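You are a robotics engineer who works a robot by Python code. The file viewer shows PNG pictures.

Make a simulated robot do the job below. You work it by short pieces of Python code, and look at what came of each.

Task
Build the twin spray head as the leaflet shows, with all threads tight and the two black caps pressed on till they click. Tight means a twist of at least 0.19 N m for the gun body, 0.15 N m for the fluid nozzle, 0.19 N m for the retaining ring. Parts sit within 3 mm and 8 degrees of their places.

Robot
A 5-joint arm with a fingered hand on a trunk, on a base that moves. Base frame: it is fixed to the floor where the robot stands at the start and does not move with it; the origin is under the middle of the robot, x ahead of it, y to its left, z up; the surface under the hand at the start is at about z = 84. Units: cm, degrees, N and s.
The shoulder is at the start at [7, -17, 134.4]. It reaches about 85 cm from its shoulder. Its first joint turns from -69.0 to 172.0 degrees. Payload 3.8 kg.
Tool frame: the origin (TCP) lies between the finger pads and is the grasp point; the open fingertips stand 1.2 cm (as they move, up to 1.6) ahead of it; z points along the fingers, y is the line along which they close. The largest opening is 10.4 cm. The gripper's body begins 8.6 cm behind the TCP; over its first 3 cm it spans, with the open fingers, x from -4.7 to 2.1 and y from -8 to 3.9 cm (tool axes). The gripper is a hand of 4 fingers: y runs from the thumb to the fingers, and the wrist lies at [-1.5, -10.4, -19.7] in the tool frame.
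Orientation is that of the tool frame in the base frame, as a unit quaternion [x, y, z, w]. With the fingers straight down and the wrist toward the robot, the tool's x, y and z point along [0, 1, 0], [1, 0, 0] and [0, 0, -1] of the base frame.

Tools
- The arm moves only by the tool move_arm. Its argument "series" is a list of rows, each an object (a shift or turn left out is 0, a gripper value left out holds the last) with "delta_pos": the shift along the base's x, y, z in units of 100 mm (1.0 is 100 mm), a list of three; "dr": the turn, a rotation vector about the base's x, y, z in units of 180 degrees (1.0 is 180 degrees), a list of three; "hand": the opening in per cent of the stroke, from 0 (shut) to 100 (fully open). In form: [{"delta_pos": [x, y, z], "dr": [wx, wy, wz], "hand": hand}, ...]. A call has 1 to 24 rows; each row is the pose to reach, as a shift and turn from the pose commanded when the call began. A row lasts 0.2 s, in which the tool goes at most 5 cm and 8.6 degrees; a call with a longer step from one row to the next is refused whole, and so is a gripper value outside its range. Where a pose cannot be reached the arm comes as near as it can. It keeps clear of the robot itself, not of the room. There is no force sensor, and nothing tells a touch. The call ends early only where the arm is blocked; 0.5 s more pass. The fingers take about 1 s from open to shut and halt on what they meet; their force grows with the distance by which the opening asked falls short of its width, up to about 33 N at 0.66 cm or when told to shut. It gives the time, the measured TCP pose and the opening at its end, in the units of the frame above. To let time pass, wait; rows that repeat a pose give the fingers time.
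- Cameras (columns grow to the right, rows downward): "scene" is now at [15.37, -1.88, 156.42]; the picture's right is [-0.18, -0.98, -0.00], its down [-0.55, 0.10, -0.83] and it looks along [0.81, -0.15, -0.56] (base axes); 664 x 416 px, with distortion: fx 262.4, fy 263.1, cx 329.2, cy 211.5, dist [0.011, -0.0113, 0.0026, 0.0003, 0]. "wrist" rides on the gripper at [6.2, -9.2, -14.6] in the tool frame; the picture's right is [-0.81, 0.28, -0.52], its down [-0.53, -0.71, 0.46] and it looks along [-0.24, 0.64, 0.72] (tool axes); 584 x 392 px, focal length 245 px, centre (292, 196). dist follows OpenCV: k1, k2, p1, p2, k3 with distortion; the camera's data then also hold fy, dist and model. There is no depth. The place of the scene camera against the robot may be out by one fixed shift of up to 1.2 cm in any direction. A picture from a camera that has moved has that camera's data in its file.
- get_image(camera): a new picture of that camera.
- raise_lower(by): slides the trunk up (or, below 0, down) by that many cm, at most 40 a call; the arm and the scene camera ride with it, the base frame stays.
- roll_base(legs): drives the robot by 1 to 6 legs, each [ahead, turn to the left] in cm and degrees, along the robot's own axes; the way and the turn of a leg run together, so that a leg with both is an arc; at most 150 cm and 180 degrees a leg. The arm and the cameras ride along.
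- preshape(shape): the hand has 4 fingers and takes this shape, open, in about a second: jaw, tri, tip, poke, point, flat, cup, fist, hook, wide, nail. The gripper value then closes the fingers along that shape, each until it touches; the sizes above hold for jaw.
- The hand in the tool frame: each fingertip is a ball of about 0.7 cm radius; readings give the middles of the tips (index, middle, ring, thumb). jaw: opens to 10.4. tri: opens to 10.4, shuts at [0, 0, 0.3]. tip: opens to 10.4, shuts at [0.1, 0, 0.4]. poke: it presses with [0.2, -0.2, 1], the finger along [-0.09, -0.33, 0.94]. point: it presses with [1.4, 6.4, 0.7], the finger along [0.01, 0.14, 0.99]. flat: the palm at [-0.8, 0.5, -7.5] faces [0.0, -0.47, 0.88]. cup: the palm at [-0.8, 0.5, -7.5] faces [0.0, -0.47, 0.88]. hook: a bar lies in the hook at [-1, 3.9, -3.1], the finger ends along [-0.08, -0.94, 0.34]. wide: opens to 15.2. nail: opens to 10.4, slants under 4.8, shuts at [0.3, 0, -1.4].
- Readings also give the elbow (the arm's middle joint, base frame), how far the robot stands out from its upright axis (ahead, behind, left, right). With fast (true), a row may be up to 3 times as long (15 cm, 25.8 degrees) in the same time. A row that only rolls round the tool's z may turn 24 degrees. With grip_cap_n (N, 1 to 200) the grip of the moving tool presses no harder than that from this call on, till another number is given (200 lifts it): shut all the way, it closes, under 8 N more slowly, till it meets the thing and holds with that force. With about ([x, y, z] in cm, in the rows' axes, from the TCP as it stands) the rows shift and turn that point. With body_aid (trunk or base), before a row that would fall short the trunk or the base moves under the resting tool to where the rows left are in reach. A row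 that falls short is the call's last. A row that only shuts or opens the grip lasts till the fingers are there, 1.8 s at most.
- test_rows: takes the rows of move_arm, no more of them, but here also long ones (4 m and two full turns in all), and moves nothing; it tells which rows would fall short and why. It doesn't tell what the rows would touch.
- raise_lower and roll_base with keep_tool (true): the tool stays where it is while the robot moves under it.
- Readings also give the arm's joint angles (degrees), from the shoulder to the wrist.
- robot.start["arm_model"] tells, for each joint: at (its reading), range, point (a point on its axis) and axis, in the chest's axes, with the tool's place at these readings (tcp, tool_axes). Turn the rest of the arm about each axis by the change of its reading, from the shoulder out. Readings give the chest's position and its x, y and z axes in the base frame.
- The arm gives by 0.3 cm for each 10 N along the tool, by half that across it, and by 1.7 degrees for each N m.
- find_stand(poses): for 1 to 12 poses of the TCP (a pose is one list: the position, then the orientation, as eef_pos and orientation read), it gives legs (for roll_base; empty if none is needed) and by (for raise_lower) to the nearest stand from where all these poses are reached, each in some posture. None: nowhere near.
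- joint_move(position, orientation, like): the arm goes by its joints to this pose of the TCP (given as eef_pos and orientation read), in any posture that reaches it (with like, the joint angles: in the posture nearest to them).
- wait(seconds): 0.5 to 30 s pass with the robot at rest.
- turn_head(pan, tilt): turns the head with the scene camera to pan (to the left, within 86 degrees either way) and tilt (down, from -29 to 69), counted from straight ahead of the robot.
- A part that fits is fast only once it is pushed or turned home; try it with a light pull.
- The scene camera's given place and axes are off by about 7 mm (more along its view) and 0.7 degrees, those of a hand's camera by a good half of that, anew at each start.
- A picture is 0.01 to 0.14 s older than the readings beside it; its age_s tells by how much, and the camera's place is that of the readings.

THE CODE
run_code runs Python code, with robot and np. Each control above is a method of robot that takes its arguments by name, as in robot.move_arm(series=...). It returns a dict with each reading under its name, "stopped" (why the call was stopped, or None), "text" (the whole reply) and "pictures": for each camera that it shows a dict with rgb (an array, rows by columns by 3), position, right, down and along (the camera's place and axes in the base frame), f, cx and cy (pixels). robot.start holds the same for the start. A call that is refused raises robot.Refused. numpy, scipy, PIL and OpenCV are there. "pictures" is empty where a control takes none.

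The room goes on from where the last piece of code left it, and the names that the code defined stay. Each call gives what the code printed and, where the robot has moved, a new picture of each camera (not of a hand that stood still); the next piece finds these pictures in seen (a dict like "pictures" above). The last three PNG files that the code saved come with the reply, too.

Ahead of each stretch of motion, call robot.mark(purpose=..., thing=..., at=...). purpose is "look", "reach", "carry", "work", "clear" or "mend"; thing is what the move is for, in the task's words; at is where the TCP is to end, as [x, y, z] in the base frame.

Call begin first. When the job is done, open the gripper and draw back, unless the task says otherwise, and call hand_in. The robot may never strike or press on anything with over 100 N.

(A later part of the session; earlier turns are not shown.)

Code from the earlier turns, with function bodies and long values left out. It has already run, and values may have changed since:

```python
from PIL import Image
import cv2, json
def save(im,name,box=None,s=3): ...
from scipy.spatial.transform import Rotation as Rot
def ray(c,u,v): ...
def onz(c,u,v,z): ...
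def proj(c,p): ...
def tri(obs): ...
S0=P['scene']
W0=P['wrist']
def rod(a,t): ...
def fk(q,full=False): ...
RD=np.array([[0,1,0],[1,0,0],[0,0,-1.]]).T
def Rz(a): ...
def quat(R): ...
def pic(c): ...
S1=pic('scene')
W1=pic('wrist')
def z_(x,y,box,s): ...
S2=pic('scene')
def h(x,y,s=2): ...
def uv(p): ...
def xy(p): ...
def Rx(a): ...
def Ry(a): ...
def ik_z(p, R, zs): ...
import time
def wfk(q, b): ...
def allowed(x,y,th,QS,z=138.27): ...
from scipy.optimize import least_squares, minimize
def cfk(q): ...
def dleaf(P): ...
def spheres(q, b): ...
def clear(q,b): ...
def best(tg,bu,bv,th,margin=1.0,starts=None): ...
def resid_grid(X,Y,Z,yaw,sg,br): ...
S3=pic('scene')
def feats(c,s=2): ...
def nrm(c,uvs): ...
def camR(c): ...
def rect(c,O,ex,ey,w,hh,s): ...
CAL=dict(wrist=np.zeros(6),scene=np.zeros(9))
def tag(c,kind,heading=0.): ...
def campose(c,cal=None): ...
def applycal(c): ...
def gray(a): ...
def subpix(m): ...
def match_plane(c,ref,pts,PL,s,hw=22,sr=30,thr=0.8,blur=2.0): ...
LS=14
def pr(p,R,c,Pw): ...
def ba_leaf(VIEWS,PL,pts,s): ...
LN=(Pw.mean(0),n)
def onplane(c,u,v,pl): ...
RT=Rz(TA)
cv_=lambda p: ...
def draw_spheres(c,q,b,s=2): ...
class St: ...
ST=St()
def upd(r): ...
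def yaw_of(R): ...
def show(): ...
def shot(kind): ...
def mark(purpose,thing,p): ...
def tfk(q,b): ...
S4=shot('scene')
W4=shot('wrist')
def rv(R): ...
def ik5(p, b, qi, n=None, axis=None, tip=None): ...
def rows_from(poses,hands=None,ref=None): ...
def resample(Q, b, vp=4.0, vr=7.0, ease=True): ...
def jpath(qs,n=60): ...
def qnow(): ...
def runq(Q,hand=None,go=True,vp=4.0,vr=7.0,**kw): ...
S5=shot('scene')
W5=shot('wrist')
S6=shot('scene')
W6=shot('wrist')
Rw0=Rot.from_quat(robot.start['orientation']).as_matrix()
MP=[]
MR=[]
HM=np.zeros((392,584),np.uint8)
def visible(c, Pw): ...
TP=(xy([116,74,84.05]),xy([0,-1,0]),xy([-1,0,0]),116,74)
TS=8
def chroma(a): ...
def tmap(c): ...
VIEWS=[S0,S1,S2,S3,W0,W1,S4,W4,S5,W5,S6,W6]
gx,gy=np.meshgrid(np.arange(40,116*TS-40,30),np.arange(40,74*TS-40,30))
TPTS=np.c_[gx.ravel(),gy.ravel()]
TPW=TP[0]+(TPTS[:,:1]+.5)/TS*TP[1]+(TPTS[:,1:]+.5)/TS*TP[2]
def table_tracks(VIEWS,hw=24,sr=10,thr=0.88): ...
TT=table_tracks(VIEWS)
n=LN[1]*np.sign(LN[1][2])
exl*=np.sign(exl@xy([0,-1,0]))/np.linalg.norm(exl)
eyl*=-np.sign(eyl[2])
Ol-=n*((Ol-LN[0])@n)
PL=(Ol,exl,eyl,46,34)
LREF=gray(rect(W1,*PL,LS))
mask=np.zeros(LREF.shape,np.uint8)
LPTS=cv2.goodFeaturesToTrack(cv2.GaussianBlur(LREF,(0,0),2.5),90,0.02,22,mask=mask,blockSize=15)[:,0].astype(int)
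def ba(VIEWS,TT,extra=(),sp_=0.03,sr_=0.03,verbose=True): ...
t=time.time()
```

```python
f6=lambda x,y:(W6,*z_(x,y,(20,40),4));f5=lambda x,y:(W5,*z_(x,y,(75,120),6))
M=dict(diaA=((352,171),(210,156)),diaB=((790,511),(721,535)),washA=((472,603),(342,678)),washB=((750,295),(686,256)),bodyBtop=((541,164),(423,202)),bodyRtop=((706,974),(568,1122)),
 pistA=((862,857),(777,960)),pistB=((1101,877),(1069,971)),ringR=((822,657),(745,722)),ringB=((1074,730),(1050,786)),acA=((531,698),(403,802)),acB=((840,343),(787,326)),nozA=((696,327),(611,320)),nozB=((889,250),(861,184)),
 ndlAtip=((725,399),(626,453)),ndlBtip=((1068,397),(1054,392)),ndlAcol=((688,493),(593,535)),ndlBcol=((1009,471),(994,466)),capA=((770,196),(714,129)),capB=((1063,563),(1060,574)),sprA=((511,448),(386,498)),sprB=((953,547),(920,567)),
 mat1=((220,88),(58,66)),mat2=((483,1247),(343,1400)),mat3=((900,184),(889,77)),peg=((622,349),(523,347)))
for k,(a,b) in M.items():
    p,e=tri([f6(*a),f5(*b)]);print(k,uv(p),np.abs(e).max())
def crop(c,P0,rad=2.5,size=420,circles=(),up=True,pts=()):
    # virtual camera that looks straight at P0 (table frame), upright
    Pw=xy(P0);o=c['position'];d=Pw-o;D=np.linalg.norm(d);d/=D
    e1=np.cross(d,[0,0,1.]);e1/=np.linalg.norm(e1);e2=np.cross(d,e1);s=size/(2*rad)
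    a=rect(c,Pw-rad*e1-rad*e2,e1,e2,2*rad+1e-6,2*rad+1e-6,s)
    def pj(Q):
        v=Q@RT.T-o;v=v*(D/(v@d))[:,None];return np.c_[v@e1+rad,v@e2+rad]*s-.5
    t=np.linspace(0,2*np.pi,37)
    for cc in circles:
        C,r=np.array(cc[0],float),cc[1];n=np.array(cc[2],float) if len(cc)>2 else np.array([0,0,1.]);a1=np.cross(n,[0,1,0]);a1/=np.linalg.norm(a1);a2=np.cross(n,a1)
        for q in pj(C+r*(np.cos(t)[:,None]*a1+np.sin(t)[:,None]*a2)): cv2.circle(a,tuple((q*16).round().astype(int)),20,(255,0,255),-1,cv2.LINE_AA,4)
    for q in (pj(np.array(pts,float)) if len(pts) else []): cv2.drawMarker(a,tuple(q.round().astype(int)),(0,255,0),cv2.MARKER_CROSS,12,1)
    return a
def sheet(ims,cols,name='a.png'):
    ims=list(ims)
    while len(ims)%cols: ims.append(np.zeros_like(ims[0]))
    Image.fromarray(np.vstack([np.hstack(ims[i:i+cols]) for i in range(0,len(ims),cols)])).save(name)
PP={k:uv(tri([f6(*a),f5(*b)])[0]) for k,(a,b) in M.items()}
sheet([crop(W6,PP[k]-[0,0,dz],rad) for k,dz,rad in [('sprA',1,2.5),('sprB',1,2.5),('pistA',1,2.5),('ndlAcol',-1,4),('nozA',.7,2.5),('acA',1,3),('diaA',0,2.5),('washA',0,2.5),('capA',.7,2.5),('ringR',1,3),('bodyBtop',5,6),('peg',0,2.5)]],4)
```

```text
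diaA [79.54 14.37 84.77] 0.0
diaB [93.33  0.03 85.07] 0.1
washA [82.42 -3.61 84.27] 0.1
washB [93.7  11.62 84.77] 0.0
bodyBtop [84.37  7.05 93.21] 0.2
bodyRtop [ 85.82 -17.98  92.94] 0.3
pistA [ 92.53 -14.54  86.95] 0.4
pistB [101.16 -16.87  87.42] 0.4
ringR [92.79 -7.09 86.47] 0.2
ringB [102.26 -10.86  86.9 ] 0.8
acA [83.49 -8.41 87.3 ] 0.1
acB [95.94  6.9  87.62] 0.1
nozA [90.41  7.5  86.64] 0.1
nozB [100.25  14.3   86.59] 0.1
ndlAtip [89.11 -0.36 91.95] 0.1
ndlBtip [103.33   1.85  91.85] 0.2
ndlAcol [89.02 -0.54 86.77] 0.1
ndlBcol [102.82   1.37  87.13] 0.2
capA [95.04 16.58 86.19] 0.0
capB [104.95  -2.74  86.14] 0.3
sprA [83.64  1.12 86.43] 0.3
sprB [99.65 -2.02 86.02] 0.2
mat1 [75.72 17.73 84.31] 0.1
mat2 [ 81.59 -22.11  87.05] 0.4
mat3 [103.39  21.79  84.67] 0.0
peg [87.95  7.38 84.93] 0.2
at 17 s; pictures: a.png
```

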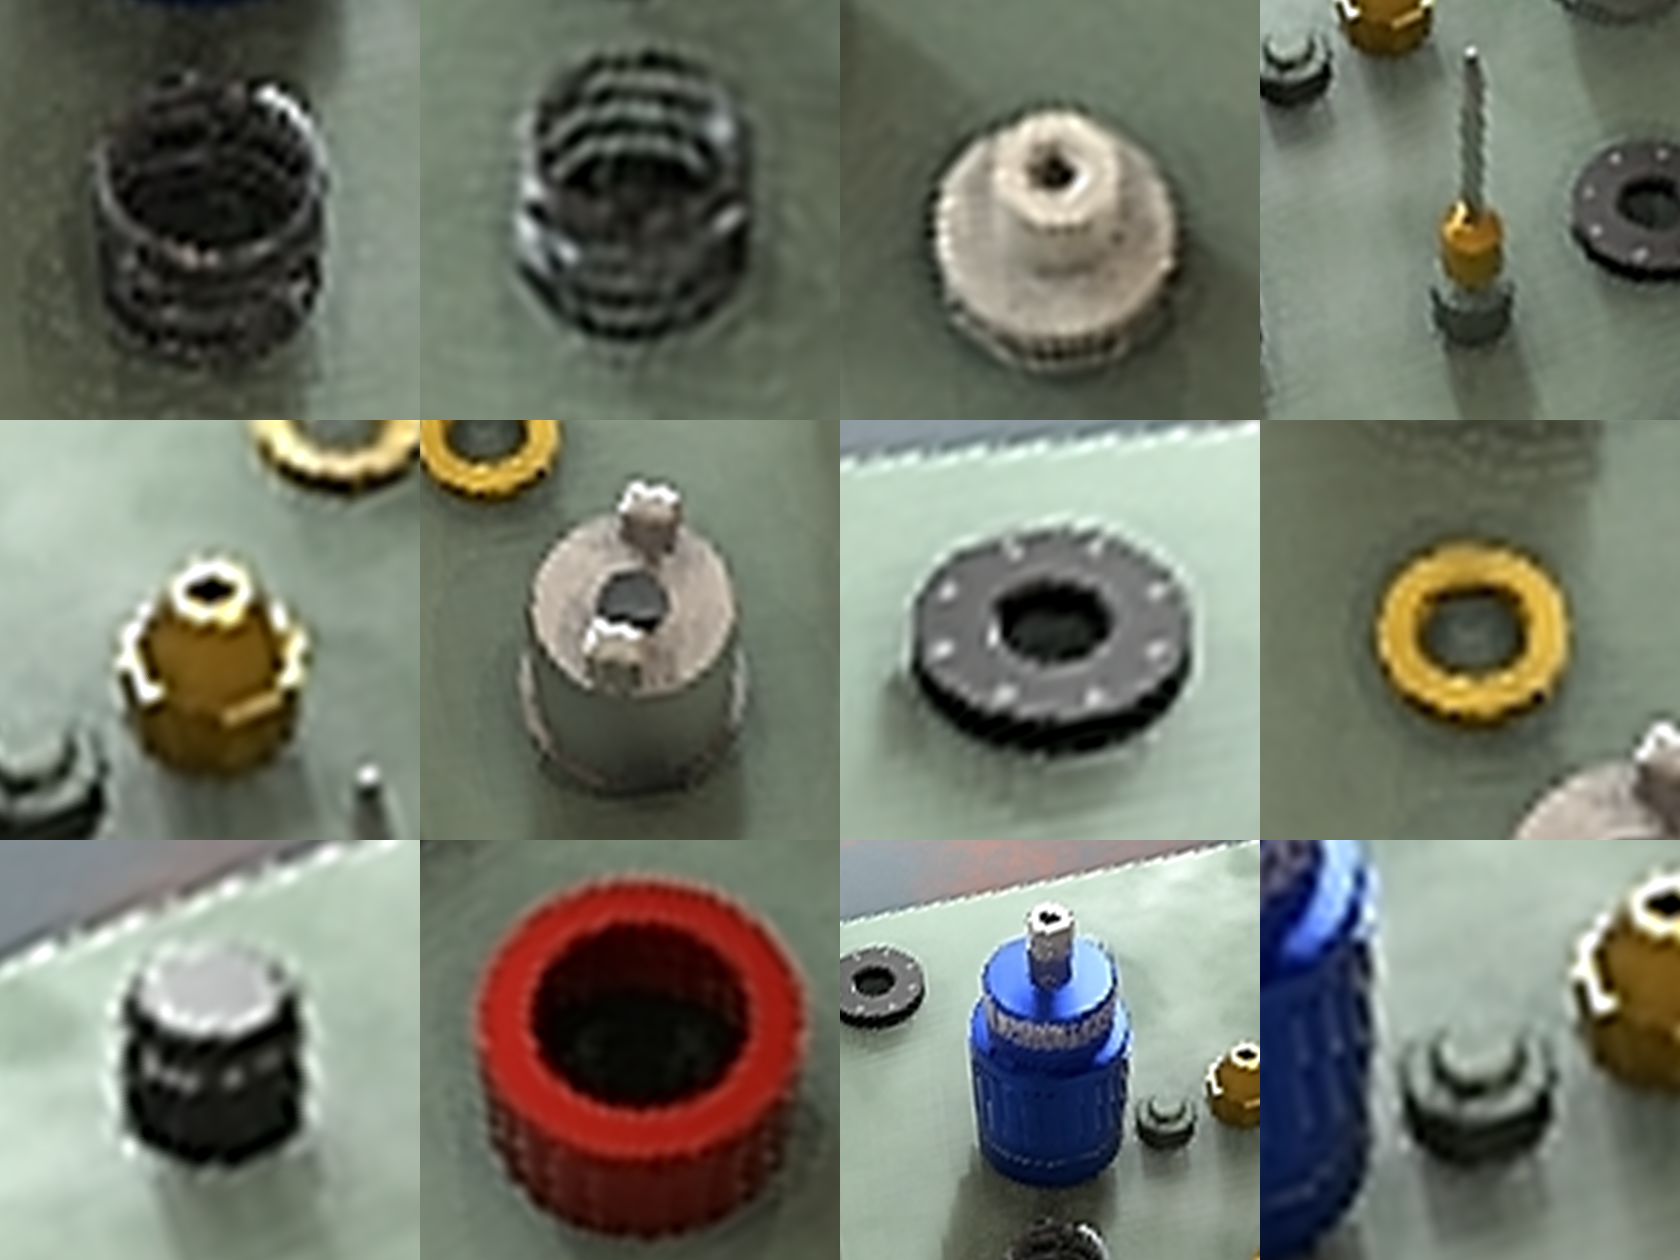

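View /workdir/runs/start0/a.png

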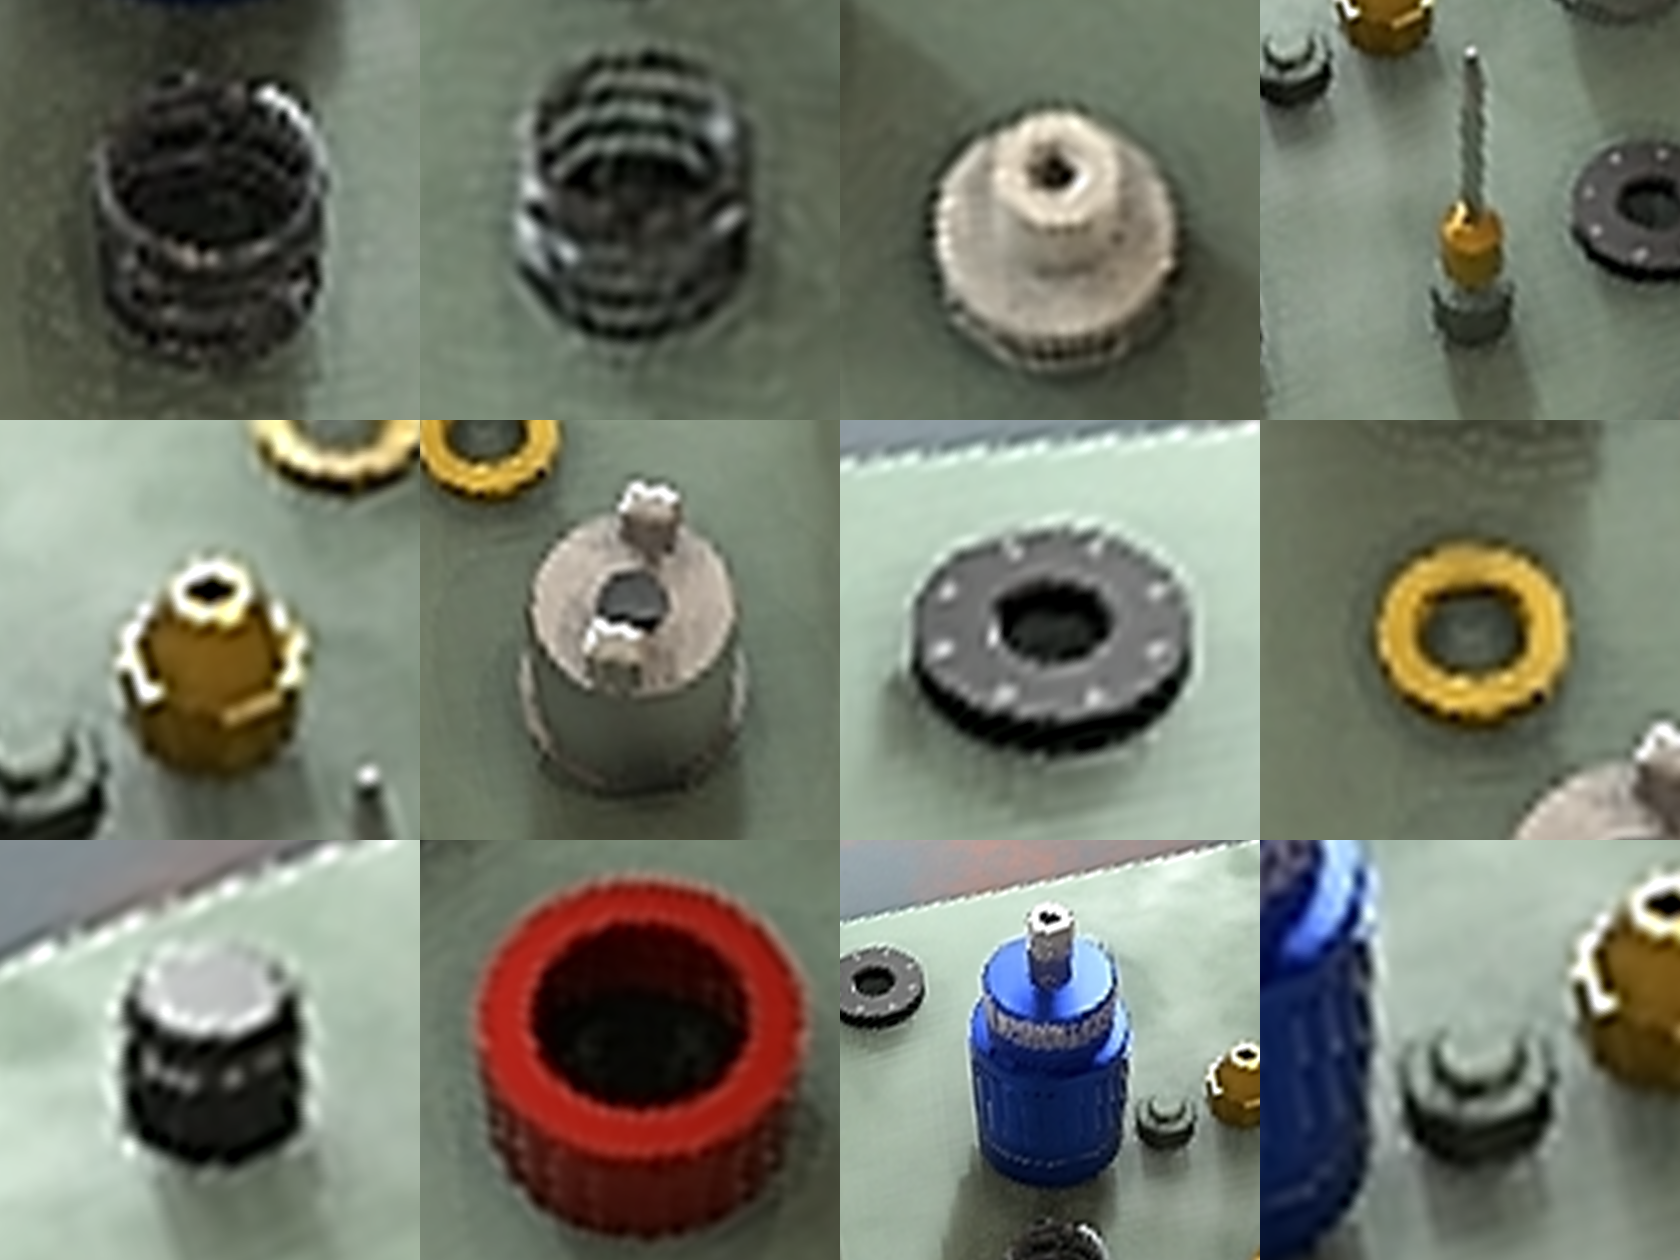

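```python
MNT_P=np.mean(MP,0);MNT_R=Rot.from_matrix(MR).mean().as_matrix()
def toolpose(c):
    # tool pose (table frame) at a wrist picture, from the camera's own data
    p,R=c['raw']
    if 'dp' in c: p=p+c['dp'][:3];R=Rot.from_rotvec(np.radians(c['dp'][3:])).as_matrix()@R
    Rt=R@MNT_R.T;return uv(p-Rt@MNT_P),RT.T@Rt
def toolview(c,pose,plane_x=0.6,s=40,tips=None):
    p,R=pose;O_=xy(p+R@[plane_x,-13,-22]);a=rect(c,O_,xy(R[:,1]),xy(R[:,2]),22,25,s)
    for y in range(-12,9,2): cv2.line(a,((y+13)*s,0),((y+13)*s,25*s),(0,255,255) if y==0 else (0,120,255),1);cv2.putText(a,str(y),((y+13)*s+2,14),0,.5,(0,0,0))
    for z in range(-20,3,2): cv2.line(a,(0,(z+22)*s),(22*s,(z+22)*s),(0,255,255) if z==0 else (0,120,255),1);cv2.putText(a,str(z),(2,(z+22)*s-2),0,.5,(0,0,0))
    if tips is not None:
        for t in tips: cv2.circle(a,(int((t[1]+13)*s),int((t[2]+22)*s)),int(.7*s),(255,0,255),1)
    return a
sheet([toolview(W6,toolpose(W6),tips=ST.tips[[0,3]]),toolview(S6,toolpose(W6),tips=ST.tips[[0,3]])],2,'h1.png')
a=cv2.resize(W6['rgb'][110:330,240:420],None,fx=6,fy=6,interpolation=cv2.INTER_CUBIC)
p,R=toolpose(W6)
for t in ST.tips:
    Pw=xy(p+R@t);u=proj(W6,Pw);D=(Pw-W6['position'])@W6['along'];cv2.circle(a,(int((u[0]-240+.5)*6),int((u[1]-110+.5)*6)),int(.7/D*244.6*6),(255,0,255),1)
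Image.fromarray(a).save('h2.png')
```

```text
at 17 s; pictures: h1.png, h2.png
```

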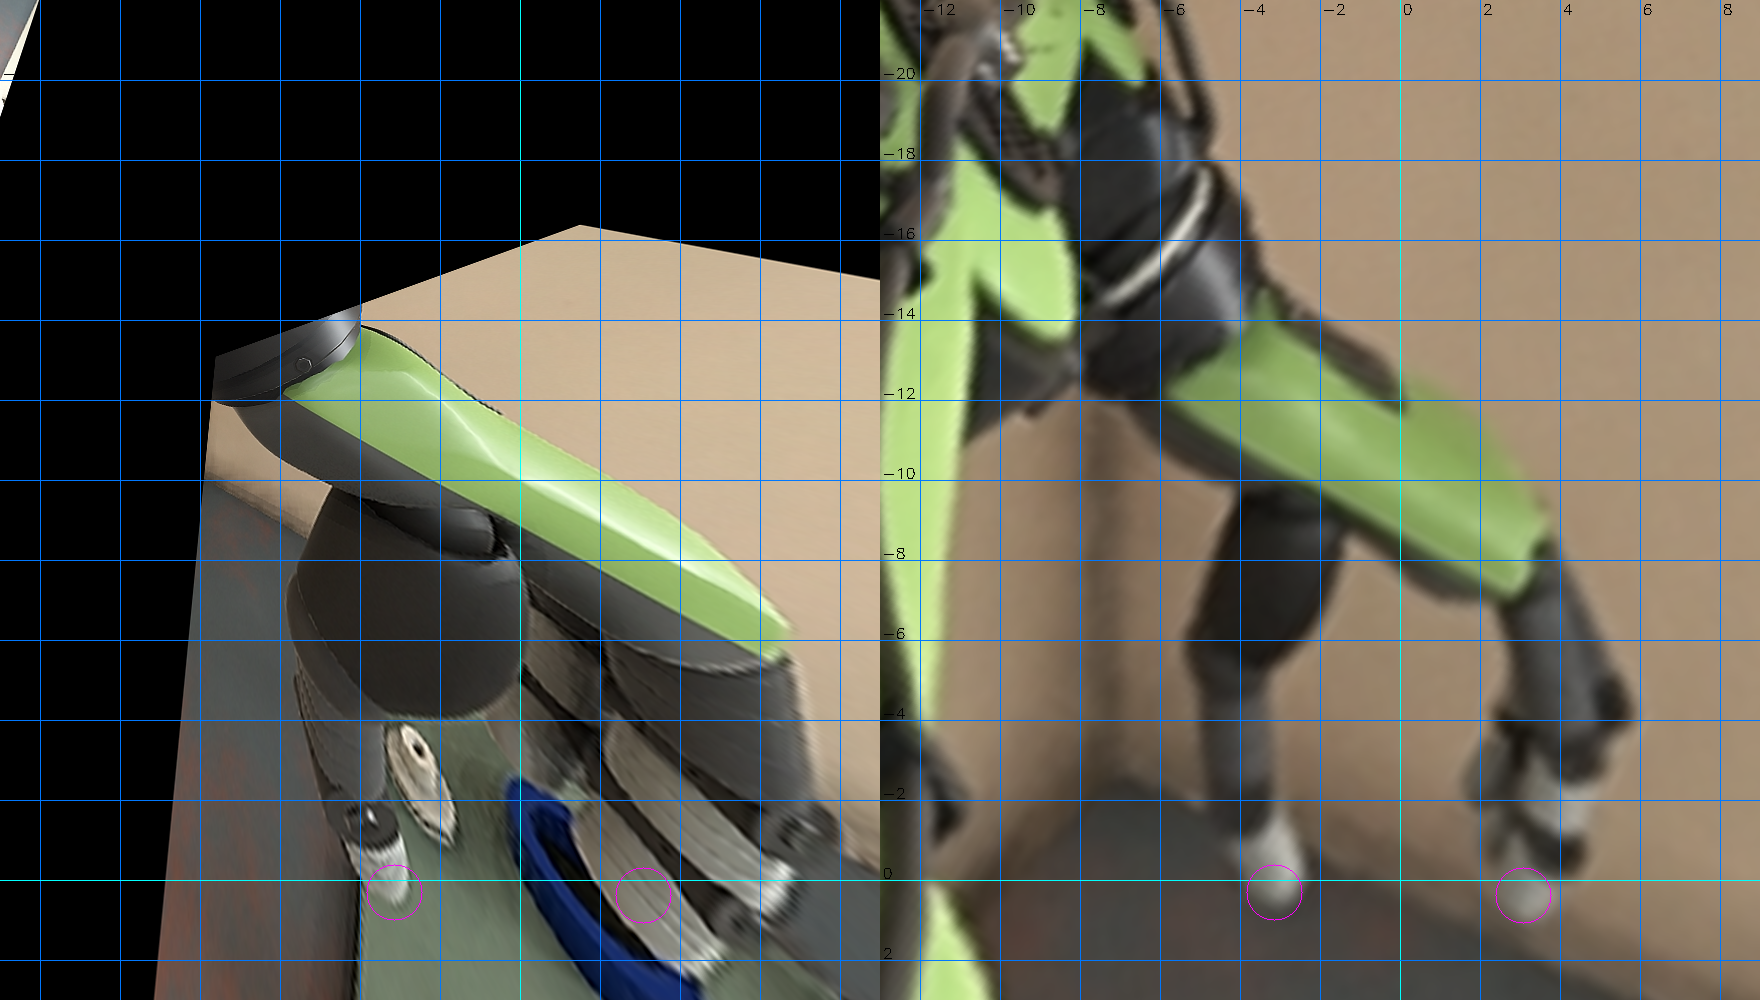

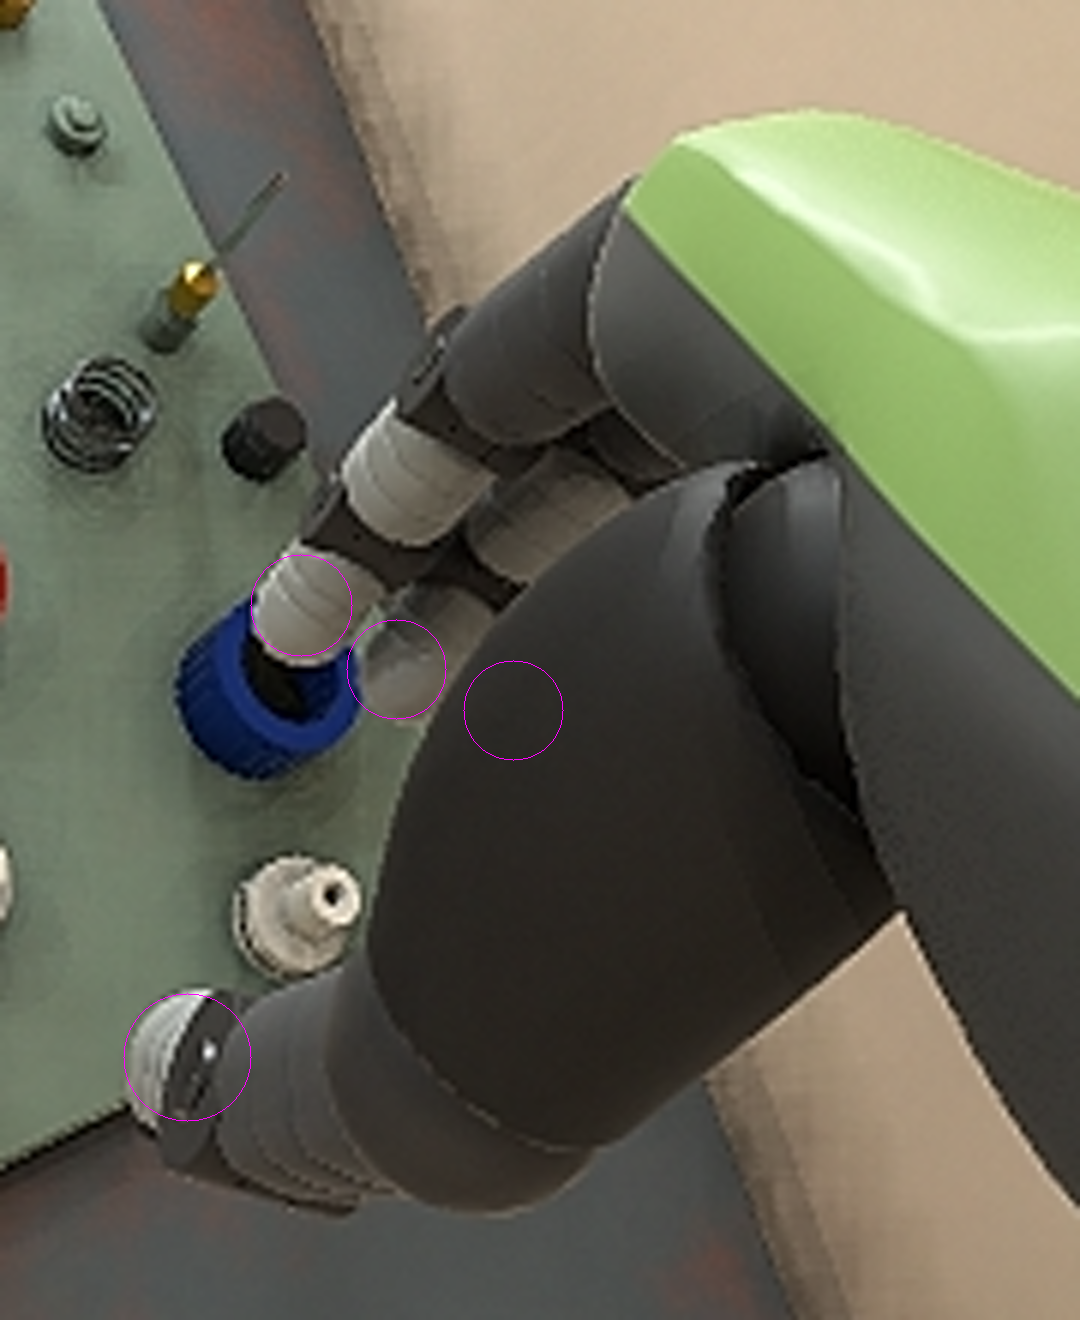

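```python
mark('reach','spring',ST.p)
upd(robot.preshape(shape='tri'));show();print(ST.tips)
S7=shot('scene');W7=shot('wrist')
sheet([toolview(S7,toolpose(W7),tips=ST.tips)],1,'h1.png')
print(toolpose(W7)[0],toolpose(W6)[0])
```

```text
t 18.1 p [ 89.9  -18.03 102.81] yaw 52.0 z-axis [-0.03 -0.23] q [-53.1  86.9  22.3  64.   91.7] b [ 12.57   5.06  57.93 133.41] op 10.28 stop None
[[ 0.81  5.77  0.44]
 [-0.85  5.9   0.4 ]
 [-2.51 -0.68 -5.09]
 [-0.09 -5.91  0.2 ]]
[ 89.99 -18.   102.93] [ 90.   -18.13 102.81]
at 18 s; pictures: scene, wrist, h1.png
```

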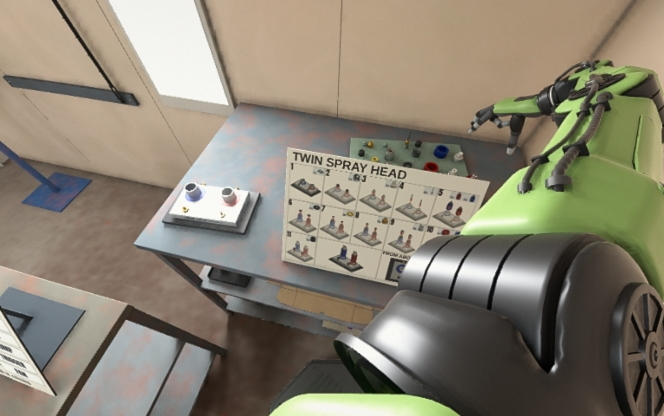

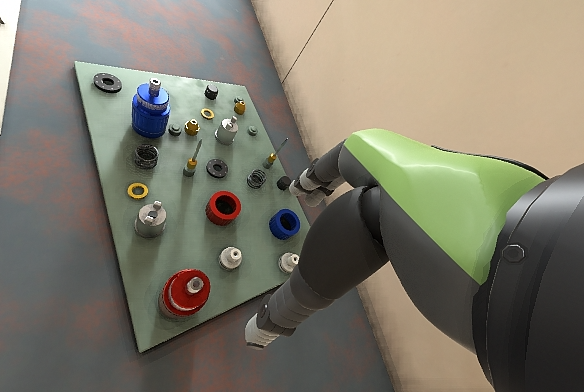

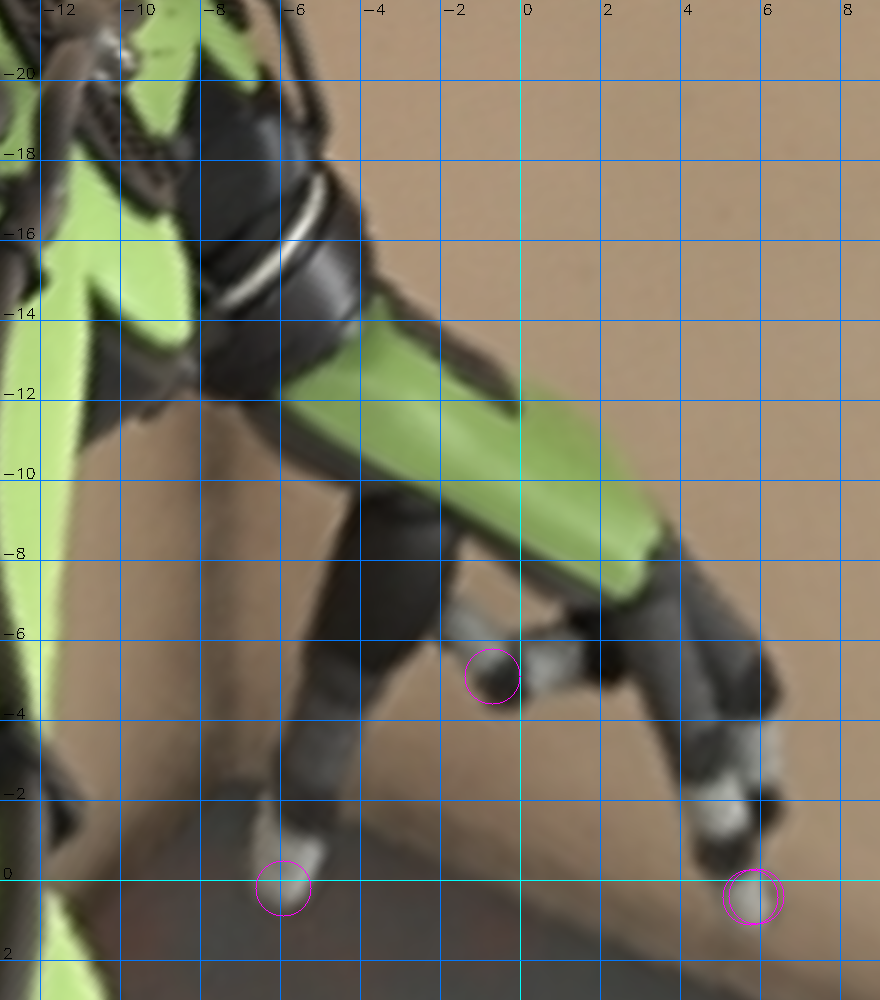

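```python
def flow(a,b,pts,win=21):
    ga=cv2.cvtColor(a['rgb'],cv2.COLOR_RGB2GRAY);gb=cv2.cvtColor(b['rgb'],cv2.COLOR_RGB2GRAY)
    p=np.array(pts,np.float32)[:,None];q,s,e=cv2.calcOpticalFlowPyrLK(ga,gb,p,None,winSize=(win,win),maxLevel=2);return (q-p)[:,0]
pts=[(108,83),(155,83),(138,190),(222,207),(230,258),(194,284),(210,92),(150,218)]
print(flow(W6,W7,pts).T)
W6r=dict(W6);W6r.pop('dp');applycal(W6r)
Pw=np.array([onz(W6r,*p,86) for p in pts]);print((proj(W7,Pw)-pts).T)
print(W6['raw'][0],W7['raw'][0],np.degrees(rv(W6['raw'][1]@W7['raw'][1].T)))
print(W6['st']['p'],W7['st']['p'],np.degrees(rv(W6['st']['R']@W7['st']['R'].T)))
print(W6['age_s'],W7['age_s'])
c=robot.get_image(camera='wrist')['pictures']['wrist'];print(c['position'],np.abs(c['rgb'].astype(int)-W7['rgb']).mean())
print(flow(S6,S7,[(320,200),(350,260),(195,192),(228,196)]).T, S6['raw'][0],S7['raw'][0])
```

```text
[[-0.28 -0.01 -0.3  -0.11 -0.23 -0.05 -0.07 -0.1 ]
 [-0.56 -0.36 -0.28 -0.16 -0.13 -0.01 -0.31 -0.26]]
[[-0.84 -0.73 -0.61 -0.52 -0.49 -0.47 -0.62 -0.56]
 [ 0.89  0.72  1.21  0.93  1.    1.17  0.58  1.24]]
[ 65.39 -49.93 117.46] [ 65.47 -49.79 117.59] [ 0.08 -0.01  0.11]
[ 76.45 -50.73 102.76] [ 76.41 -50.69 102.81] [ 0.16  0.04 -0.  ]
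0.107 0.137
[ 65.47 -49.79 117.59] 9.520035411424844
[[ 0.1   0.13 -0.22 -0.13]
 [-0.56 -0.37 -0.41 -0.45]] [ 26.03   1.5  151.81] [ 25.95   1.55 151.92]
at 18 s; pictures: none, as the robot has not moved
```

```python
ZM=84.5
PROF=dict(spring=[(0,2.1,1.38)],piston=[(0,1.1,1.45),(1.1,2.7,.7)],needle=[(0,1.0,.72),(1,3.1,.6),(3.1,7.5,.2)],body=[(0,5,2.3),(5,6.7,1.95),(6.7,8.7,.65)],dia=[(0,.5,1.68)],wash=[(0,.25,1.15)],noz=[(0,1.2,1.15),(1.2,2.1,.8)],ac=[(0,.3,1.65),(.3,3.7,1.45)],ring=[(0,2.3,2.3)],cap=[(0,1.7,1.05)],peg=[(0,.45,.9),(.45,.8,.5)],holder=[(0,1.0,.72)])
OBJ=dict(sprA=('spring',83.64,1.12),sprB=('spring',99.6,-2.02),pistA=('piston',92.5,-14.54),pistB=('piston',101.25,-16.87),ndlA=('needle',89.05,-.5),ndlB=('needle',102.9,1.4),bodyB=('body',84.37,7.0),bodyR=('body',85.8,-17.98),
 diaA=('dia',79.54,14.37),diaB=('dia',93.35,.05),washA=('wash',82.45,-3.75),washB=('wash',93.7,11.62),nozA=('noz',90.41,7.5),nozB=('noz',100.25,14.3),acA=('ac',83.49,-8.45),acB=('ac',95.94,6.9),ringR=('ring',92.75,-7.15),ringB=('ring',102.26,-10.86),capA=('cap',95.04,16.58),capB=('cap',104.95,-2.74))
for i,(x,y) in enumerate([(523,347),(468,170),(850,152),(912,316)]):
    p=uv(onz(*f5(x,y),ZM+.75));OBJ['peg%d'%i]=('peg',p[0],p[1]);print(p)
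def chain(P,r,n=4):
    P=np.array(P,float);out=[]
    for i in range(len(P)-1):
        for t in np.linspace(0,1,n,endpoint=False): out.append(np.r_[P[i]+(P[i+1]-P[i])*t,r[i]+(r[i+1]-r[i])*t])
    return out+[np.r_[P[-1],r[-1]]]
def hand_spheres(op,shape='tri'):
    a=op/2+.78;I=lambda v:np.interp(a,[.7,3.08,5.85],v)
    xi=.8 if shape=='tri' else .1
    S=chain([(xi,a,.42),(xi+.1,I([1.5,3.7,5.3]),-1.2),(1.1,I([2.4,4.0,4.5]),-3.4),(1.3,3,-7.3)],[.72,.8,.95,1.1])
    if shape=='tri': S+=chain([(-.85,a,.42),(-.9,I([2,4,5.9]),-1.3),(-1,I([3.3,4.7,5.7]),-3.9),(-1.1,3.3,-7.7)],[.72,.8,.95,1.1])
    else: S+=chain([(-1,-.7,-5),(-1,.3,-3.6),(-1,3,-4.2),(-1.1,3.3,-7.7)],[.72,.8,.95,1.1])
    S+=chain([(0,-a,.28),(.1,I([-1.7,-3.9,-5.4]),-1.7),(.3,I([-2.7,-4.1,-4.5]),-5.2),(.3,-2.8,-9)],[.75,.85,1.2,1.5])
    S+=chain([(-2.5,-.7,-5.1),(-2.7,.3,-3.8),(-3,2.8,-4.3),(-3.4,2.5,-7)],[.72,.8,.95,1.1])
    S+=[np.array([x,y,-8.9+.52*y,1.2]) for x in (-3.4,-1.1,1.2) for y in (-4,-2,0,2)]
    return np.array(S)
def cyls(skip=()):
    C=[];N=[]
    for k,(t,u,v,*zz) in OBJ.items():
        if k in skip: continue
        z=zz[0] if zz else ZM
        for z0,z1,r in PROF[t]: C.append((u,v,z+z0,z+z1,r));N.append(k)
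    return np.array(C),N
def hand_clear(p,R,op,skip=(),shape='tri'):
    S=hand_spheres(op,shape);X=p+S[:,:3]@R.T;C,N=cyls(skip)
    dr=np.maximum(0,np.hypot(X[:,None,0]-C[:,0],X[:,None,1]-C[:,1])-C[:,4]);dz=np.maximum(0,X[:,None,2]-C[:,3])
    d=np.hypot(dr,dz)-S[:,3:];j=d.min(0).argmin();return d.min(),N[j]
def solve_yaw(p,b,yaw,tilt=None):
    R=Rz(yaw)@RD
    if tilt is not None: R=R@Rot.from_rotvec(np.radians([tilt[0],tilt[1],0])).as_matrix()
    Rb=Rz(b[2]);s=[(z,q) for z,q in ik_z(Rb.T@(np.array(p)-[b[0],b[1],0]),Rb.T@R,np.arange(85,149,1.)) if q[0]<20 and q[1]>30]
    return s,R
def options(name,zg,op,b,yaws=range(0,120,6),shape='tri',tilt=None,p=None):
    p=np.array([*OBJ[name][1:3],zg]) if p is None else np.array(p)
    for a in yaws:
        s,R=solve_yaw(p,b,a,tilt);hc=hand_clear(p,R,op,[name],shape)
        if s: print(a,'hand %.1f %s'%hc,[(round(float(z),1),q.round().astype(int).tolist(),round(float(clear(q,(*b[:3],z)).min()),1)) for z,q in s])
options('sprA',86.5,3.8,ST.b)
print();options('sprB',86.5,3.8,ST.b)
```

```text
[87.87  7.2  85.25]
[86.75 14.34 85.25]
[100.64  16.94  85.25]
[101.75   9.08  85.25]
18 hand 0.7 ndlA [(131.4, [-63, 97, 83, -16, 132], 1.3)]
24 hand 0.5 ndlA [(131.2, [-59, 94, 82, -12, 122], 1.4)]
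30 hand 0.3 ndlA [(131.1, [-57, 91, 80, -6, 114], 1.3)]
36 hand 0.1 bodyB [(130.9, [-55, 90, 78, -1, 108], 1.4)]
42 hand -0.3 bodyB [(130.6, [-54, 89, 75, 5, 102], 1.7)]
48 hand -0.6 bodyB [(130.1, [-53, 89, 73, 11, 97], 2.0)]
54 hand -0.8 bodyB [(129.5, [-53, 89, 71, 17, 93], 2.4)]
60 hand -0.9 bodyB [(128.7, [-53, 90, 68, 23, 88], 2.5)]
66 hand -0.9 bodyB [(127.8, [-53, 91, 66, 29, 85], 2.8)]
72 hand -0.9 bodyB [(126.7, [-53, 92, 63, 35, 81], 3.1)]
78 hand -0.9 bodyB [(125.5, [-54, 94, 61, 41, 78], 3.2)]
84 hand -0.9 bodyB [(124.1, [-54, 95, 58, 48, 74], 3.1)]
90 hand -0.9 bodyB [(122.7, [-55, 97, 55, 54, 71], 2.8)]
96 hand -0.9 bodyB [(121.1, [-56, 99, 52, 60, 68], 2.3)]
102 hand -0.9 bodyB [(119.4, [-57, 101, 49, 66, 64], 1.8)]
108 hand -0.9 bodyB [(117.7, [-57, 103, 46, 72, 61], 1.0)]
114 hand -0.8 bodyB [(115.8, [-58, 105, 43, 78, 57], -0.1)]

24 hand -0.2 ndlB [(113.6, [-65, 108, 35, 34, 138], -1.8)]
30 hand -0.3 ndlB [(96.0, [-64, 114, 2, 70, 138], -4.6), (110.4, [-62, 108, 30, 43, 132], -3.9)]
at 18 s; pictures: none, as the robot has not moved
```

```python
def refresh(c=None):
    # average the at-rest pose from a wrist picture with the reading
    c=c or shot('wrist');p,R=toolpose(c);ST.pc,ST.Rc=p,R;return c
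def pct(op): return float(np.clip((op+.1)/10.38*100,0,100))
def trunk(dz):
    upd(robot.raise_lower(by=float(dz)))
    if ST.r['stopped']: print('STOPPED',ST.r['stopped'])
def path_hand_clear(Q,b,op,shape='tri',skip=()):
    return min((hand_clear(*tfk(q,b),op,skip,shape) for q in Q),key=lambda a:a[0])
g=np.array([83.64,1.12,86.55])
s,R=solve_yaw(g,ST.b,26);zt,qg=s[0];print(zt,qg)
b2=ST.b+[0,0,0,7.5];Q=jpath([qnow(),qg+[0,0,0,0,0]]);print(path_hand_clear(Q,b2,5),min(clear(q,b2).min() for q in Q))
for qq in Q[::8]: p,R=tfk(qq,b2);print(p,R[:,2],clear(qq,b2).min().round(1))
```

```text
131.21474400273314 [-58.35  92.83  81.3   -9.87 119.44]
(np.float64(3.6672867537647216), 'bodyB') 4.057174228319765
[ 89.89 -18.03 110.31] [-0. -0. -1.] 8.9
[ 90.66 -15.41 107.71] [-0.01 -0.01 -1.  ] 12.0
[ 90.88 -12.69 105.24] [-0.01 -0.01 -1.  ] 14.5
[ 90.58  -9.94 102.96] [-0.01 -0.02 -1.  ] 12.8
[ 89.76  -7.2  100.9 ] [-0.02 -0.01 -1.  ] 11.2
[88.45 -4.55 99.12] [-0.01 -0.01 -1.  ] 9.4
[86.7  -2.03 97.66] [-0.01 -0.01 -1.  ] 7.3
[84.54  0.3  96.56] [-0. -0. -1.] 5.0
at 18 s; pictures: none, as the robot has not moved
```

```python
mark('reach','spring',g)
trunk(7.0)
Q=jpath([qnow(),qg]);runq(Q,hand=pct(3.6));show();print(ST.tips)
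W8=refresh();print(ST.pc,tfk(qg,ST.b)[0])
def circ(name,c=None,z=ZM,u=None):
    t=OBJ[name][0];u=OBJ[name][1:3] if u is None else u
    return [((u[0],u[1],z+zz),r) for z0,z1,r in PROF[t] for zz in (z0,z1)]
sheet([crop(c,[83.64,1.12,85.5],3,600,circ('sprA')) for c in (W8,W7)],2,'c1.png');save(W8,'c2.png',(100,60,400,392),4)
```

```text
t 21.8 p [83.88  1.25 95.86] yaw 25.8 z-axis [0.19 0.17] q [-58.3  92.9  81.3 -10.  119.7] b [ 12.76   5.19  57.92 140.38] op 3.71 stop None
[[ 0.77  2.47  0.41]
 [-0.85  2.48  0.48]
 [-2.52 -0.73 -5.46]
 [-0.08 -2.58  0.3 ]]
[83.76  1.27 95.81] [83.82  1.24 95.72]
at 22 s; pictures: scene, wrist, c1.png, c2.png
```

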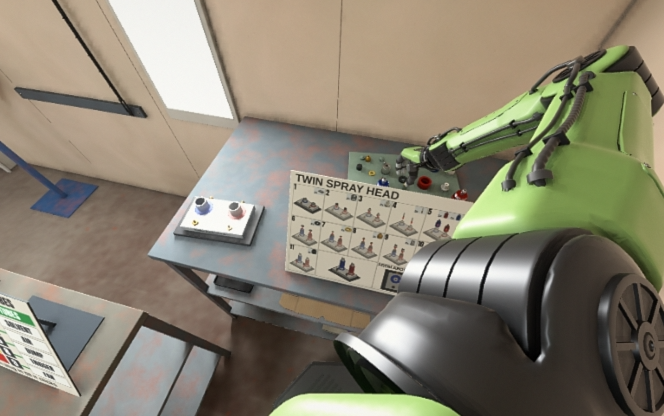

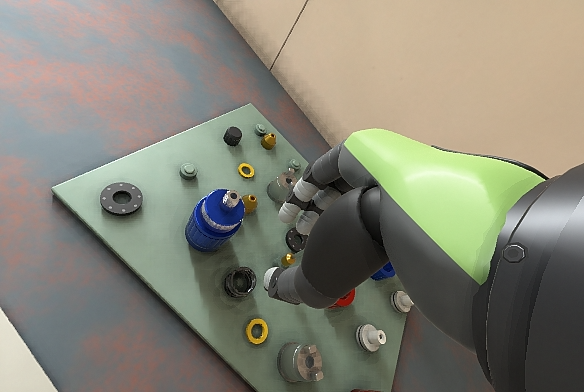

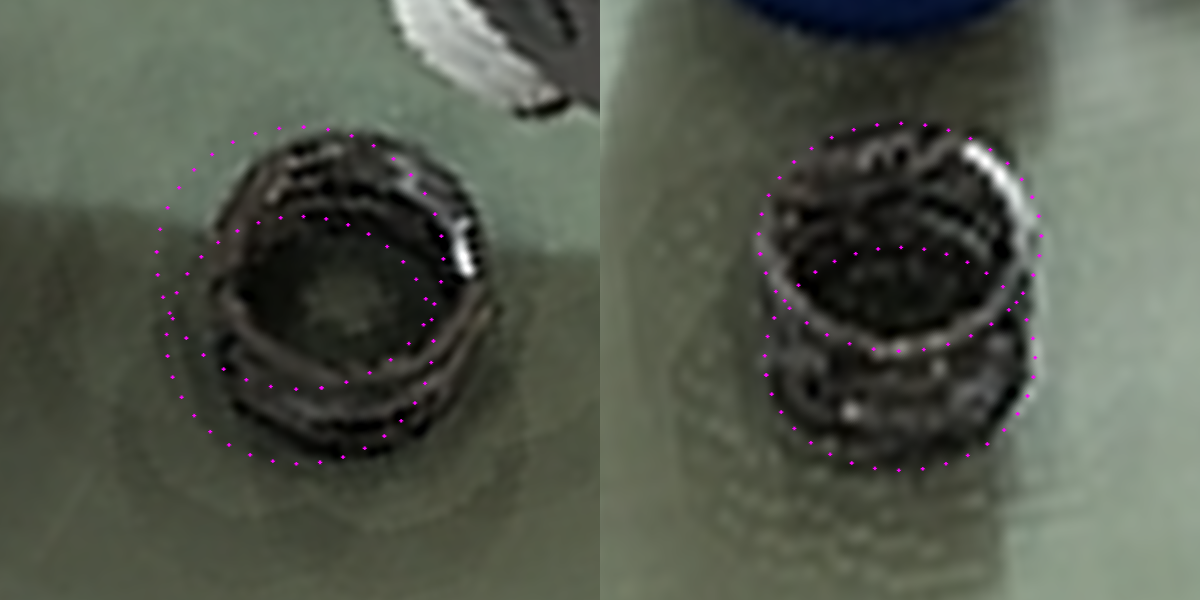

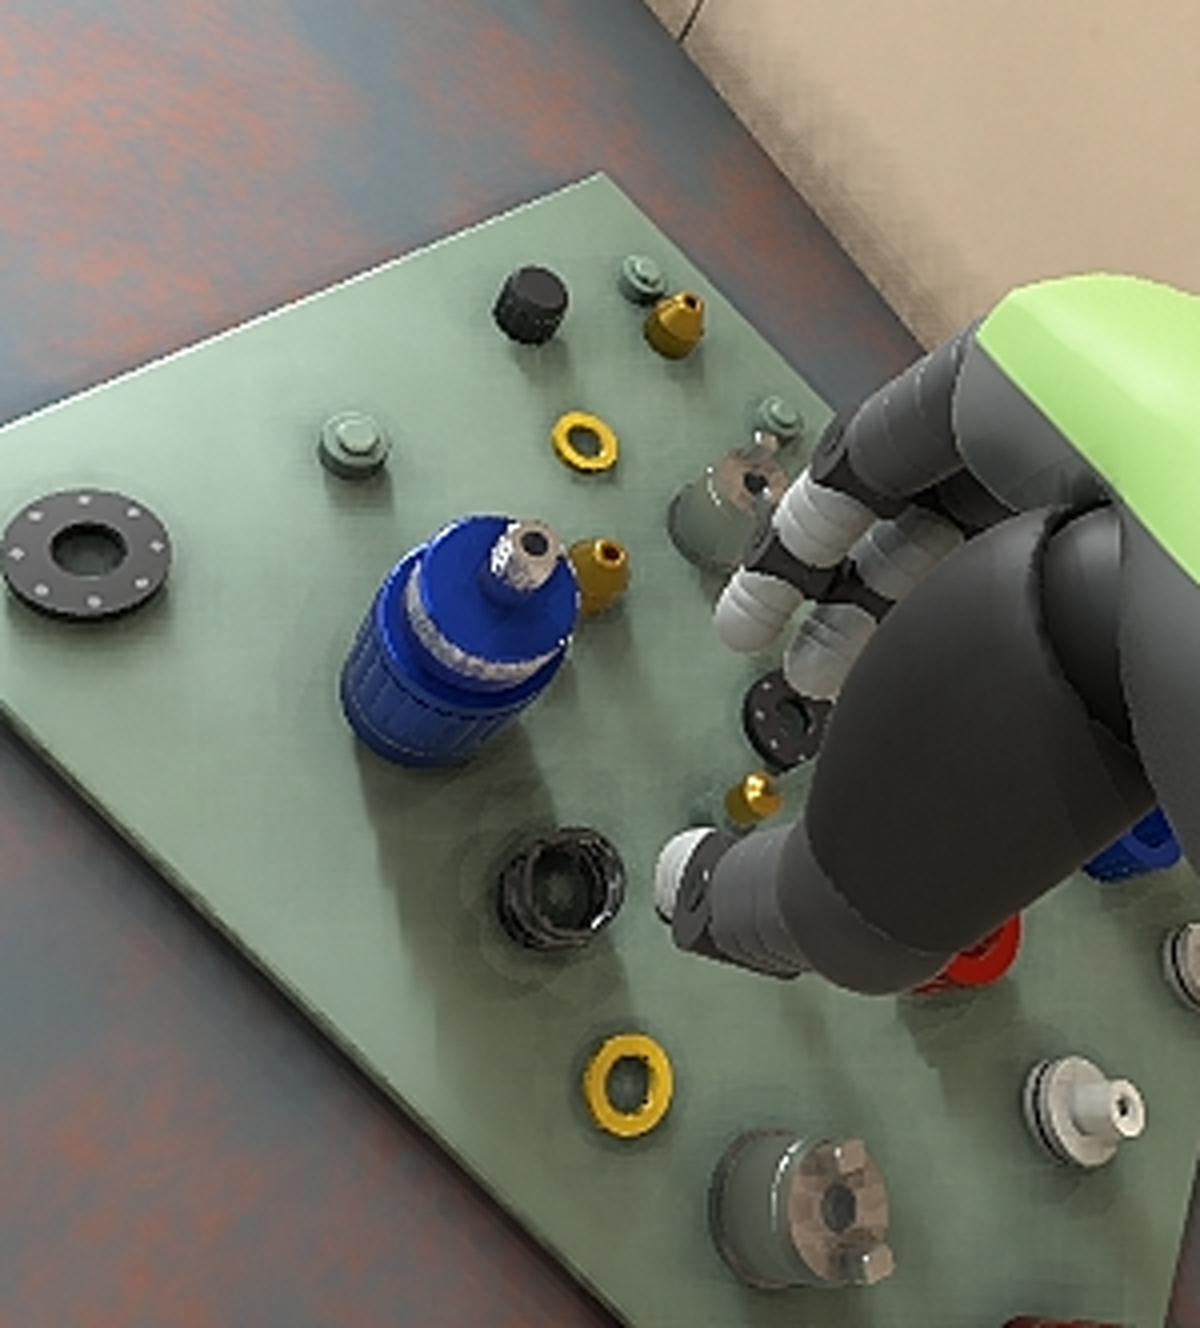

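```python
f8=lambda x,y:(W8,*z_(x,y,(100,60),4))
M8=dict(diaA=(87,550),washA=(628,1085),washB=(586,441),bodyBtop=(534,543),pistA=(1123,1110),acA=(839,1207),acB=(757,483),nozA=(610,554),nozB=(690,301),capA=(538,289),mat3=(601,172))
EX=[[f6(*M[k][0]),f5(*M[k][1]),f8(*M8[k])] for k in M8]+[[f6(*M['mat1'][0]),f5(*M['mat1'][1]),(W8,51.6,187.5)]]
for k,t in zip(list(M8)+['mat1'],EX): p,e=tri(t);print(k,uv(p),np.array(e).ravel())
VIEWS=[S0,S1,S2,S3,W0,W1,S4,W4,S5,W5,S6,W6,W7,W8]
TT=table_tracks(VIEWS);print(len(TT),[sum(j in t for t in TT) for j in range(len(VIEWS))])
x,Xe,re=ba(VIEWS,TT,EX,.05,.07)
for k,p in zip(list(M8)+['mat1'],Xe): print(k,uv(p))
print(re.T)
```

```text
diaA [79.52 14.22 84.9 ] [-0.1 -0.  -0.1  0.2  0.2 -0.4]
washA [82.31 -4.03 85.12] [-0.5 -0.3 -0.3  0.6  0.5 -1.4]
washB [93.6  11.38 85.03] [ 0.1 -0.1 -0.1  0.2 -0.  -0.2]
bodyBtop [84.36  7.08 93.15] [ 0.   0.2 -0.2  0.   0.3 -0.5]
pistA [ 92.26 -14.69  87.59] [-0.3 -0.4 -0.3  0.7  0.2 -1. ]
acA [83.37 -8.73 88.11] [-0.4 -0.3 -0.3  0.5  0.2 -1. ]
acB [95.78  6.61 87.99] [ 0.1 -0.3 -0.   0.2 -0.2  0. ]
nozA [90.33  7.32 86.83] [-0.3 -0.  -0.1  0.3  0.2 -0.7]
nozB [100.07  13.98  86.89] [-0.  -0.2 -0.   0.3 -0.  -0.3]
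capA [95.04 16.58 86.2 ] [ 0.  -0.  -0.  -0.  -0.   0.1]
mat3 [103.44  21.89  84.54] [-0.1  0.2 -0.   0.   0.1 -0.4]
mat1 [75.69 17.68 84.33] [-0.4  0.  -0.1  0.1  0.7 -0.7]
119 [71, 87, 88, 75, 6, 2, 56, 15, 96, 84, 78, 28, 28, 28]
wrist [ 0.25 -0.14  0.18  0.18 -0.05  0.21] [0.11 0.12 0.17 0.05 0.06 0.06]
scene [-0.21  0.37  2.22 -0.37  0.11 -0.79 -0.05 -0.13  0.09] [0.05 0.08 0.1  0.05 0.05 0.06 0.06 0.06 0.2 ]
planes [ 0.11 -0.03 -0.03 84.11] 0.22367072231483037
med res [np.float64(0.024), np.float64(0.05), np.float64(0.107)]
[[ 0.02 -0.01 -0.07  0.02  0.04 -0.02]
 [ 0.02  0.03 -0.01 -0.    0.03 -0.  ]
 [ 0.04 -0.01 -0.03  0.01 -0.04 -0.02]
 [-0.03 -0.02 -0.09  0.06 -0.05 -0.02]
 [-0.05 -0.02  0.04  0.03  0.02 -0.02]
 [-0.02  0.04 -0.   -0.06  0.07  0.02]
 [ 0.   -0.01 -0.03  0.01  0.04  0.03]
 [ 0.03  0.05 -0.01  0.09 -0.04  0.07]
 [ 0.   -0.03 -0.02  0.    0.03  0.01]
 [-0.04 -0.06 -0.01  0.02 -0.   -0.01]
 [-0.04  0.01  0.25  0.01 -0.01  0.02]
 [ 0.05  0.04  0.04  0.03 -0.   -0.06]
 [ 0.   -0.01 -0.03 -0.03  0.02  0.02]
 [ 0.03 -0.03 -0.03 -0.03 -0.01 -0.02]]
diaA [79.36 14.19 85.26]
washA [82.15 -3.89 85.27]
washB [93.36 11.44 85.29]
bodyBtop [84.16  7.16 93.36]
pistA [ 92.12 -14.53  87.66]
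acA [83.23 -8.57 88.22]
acB [95.56  6.71 88.19]
nozA [90.1   7.4  87.04]
nozB [99.8  14.03 87.11]
capA [94.77 16.6  86.47]
mat3 [103.12  21.88  84.78]
mat1 [75.54 17.57 84.74]
[[ 0.17  0.2  -0.13 -0.21 -0.13  0.09  0.18 -0.04 -0.07  0.1  -0.18  0.03 -0.06 -0.08  0.02  0.09  0.06 -0.06  0.27  0.04 -0.14 -0.16 -0.05  0.06
   0.03 -0.06 -0.02  0.14 -0.01 -0.04 -0.09 -0.12  0.08 -0.15  0.19 -0.02]
 [-0.15  0.04  0.13 -0.08  0.34 -0.24 -0.15  0.06  0.09  0.18 -0.23  0.01 -0.17  0.42 -0.17 -0.15  0.16  0.1  -0.31  0.05  0.24  0.05  0.18 -0.16
  -0.1   0.29 -0.11 -0.07 -0.12  0.14  0.24  0.08 -0.26 -0.06  0.08 -0.01]]
at 22 s; pictures: none, as the robot has not moved
```

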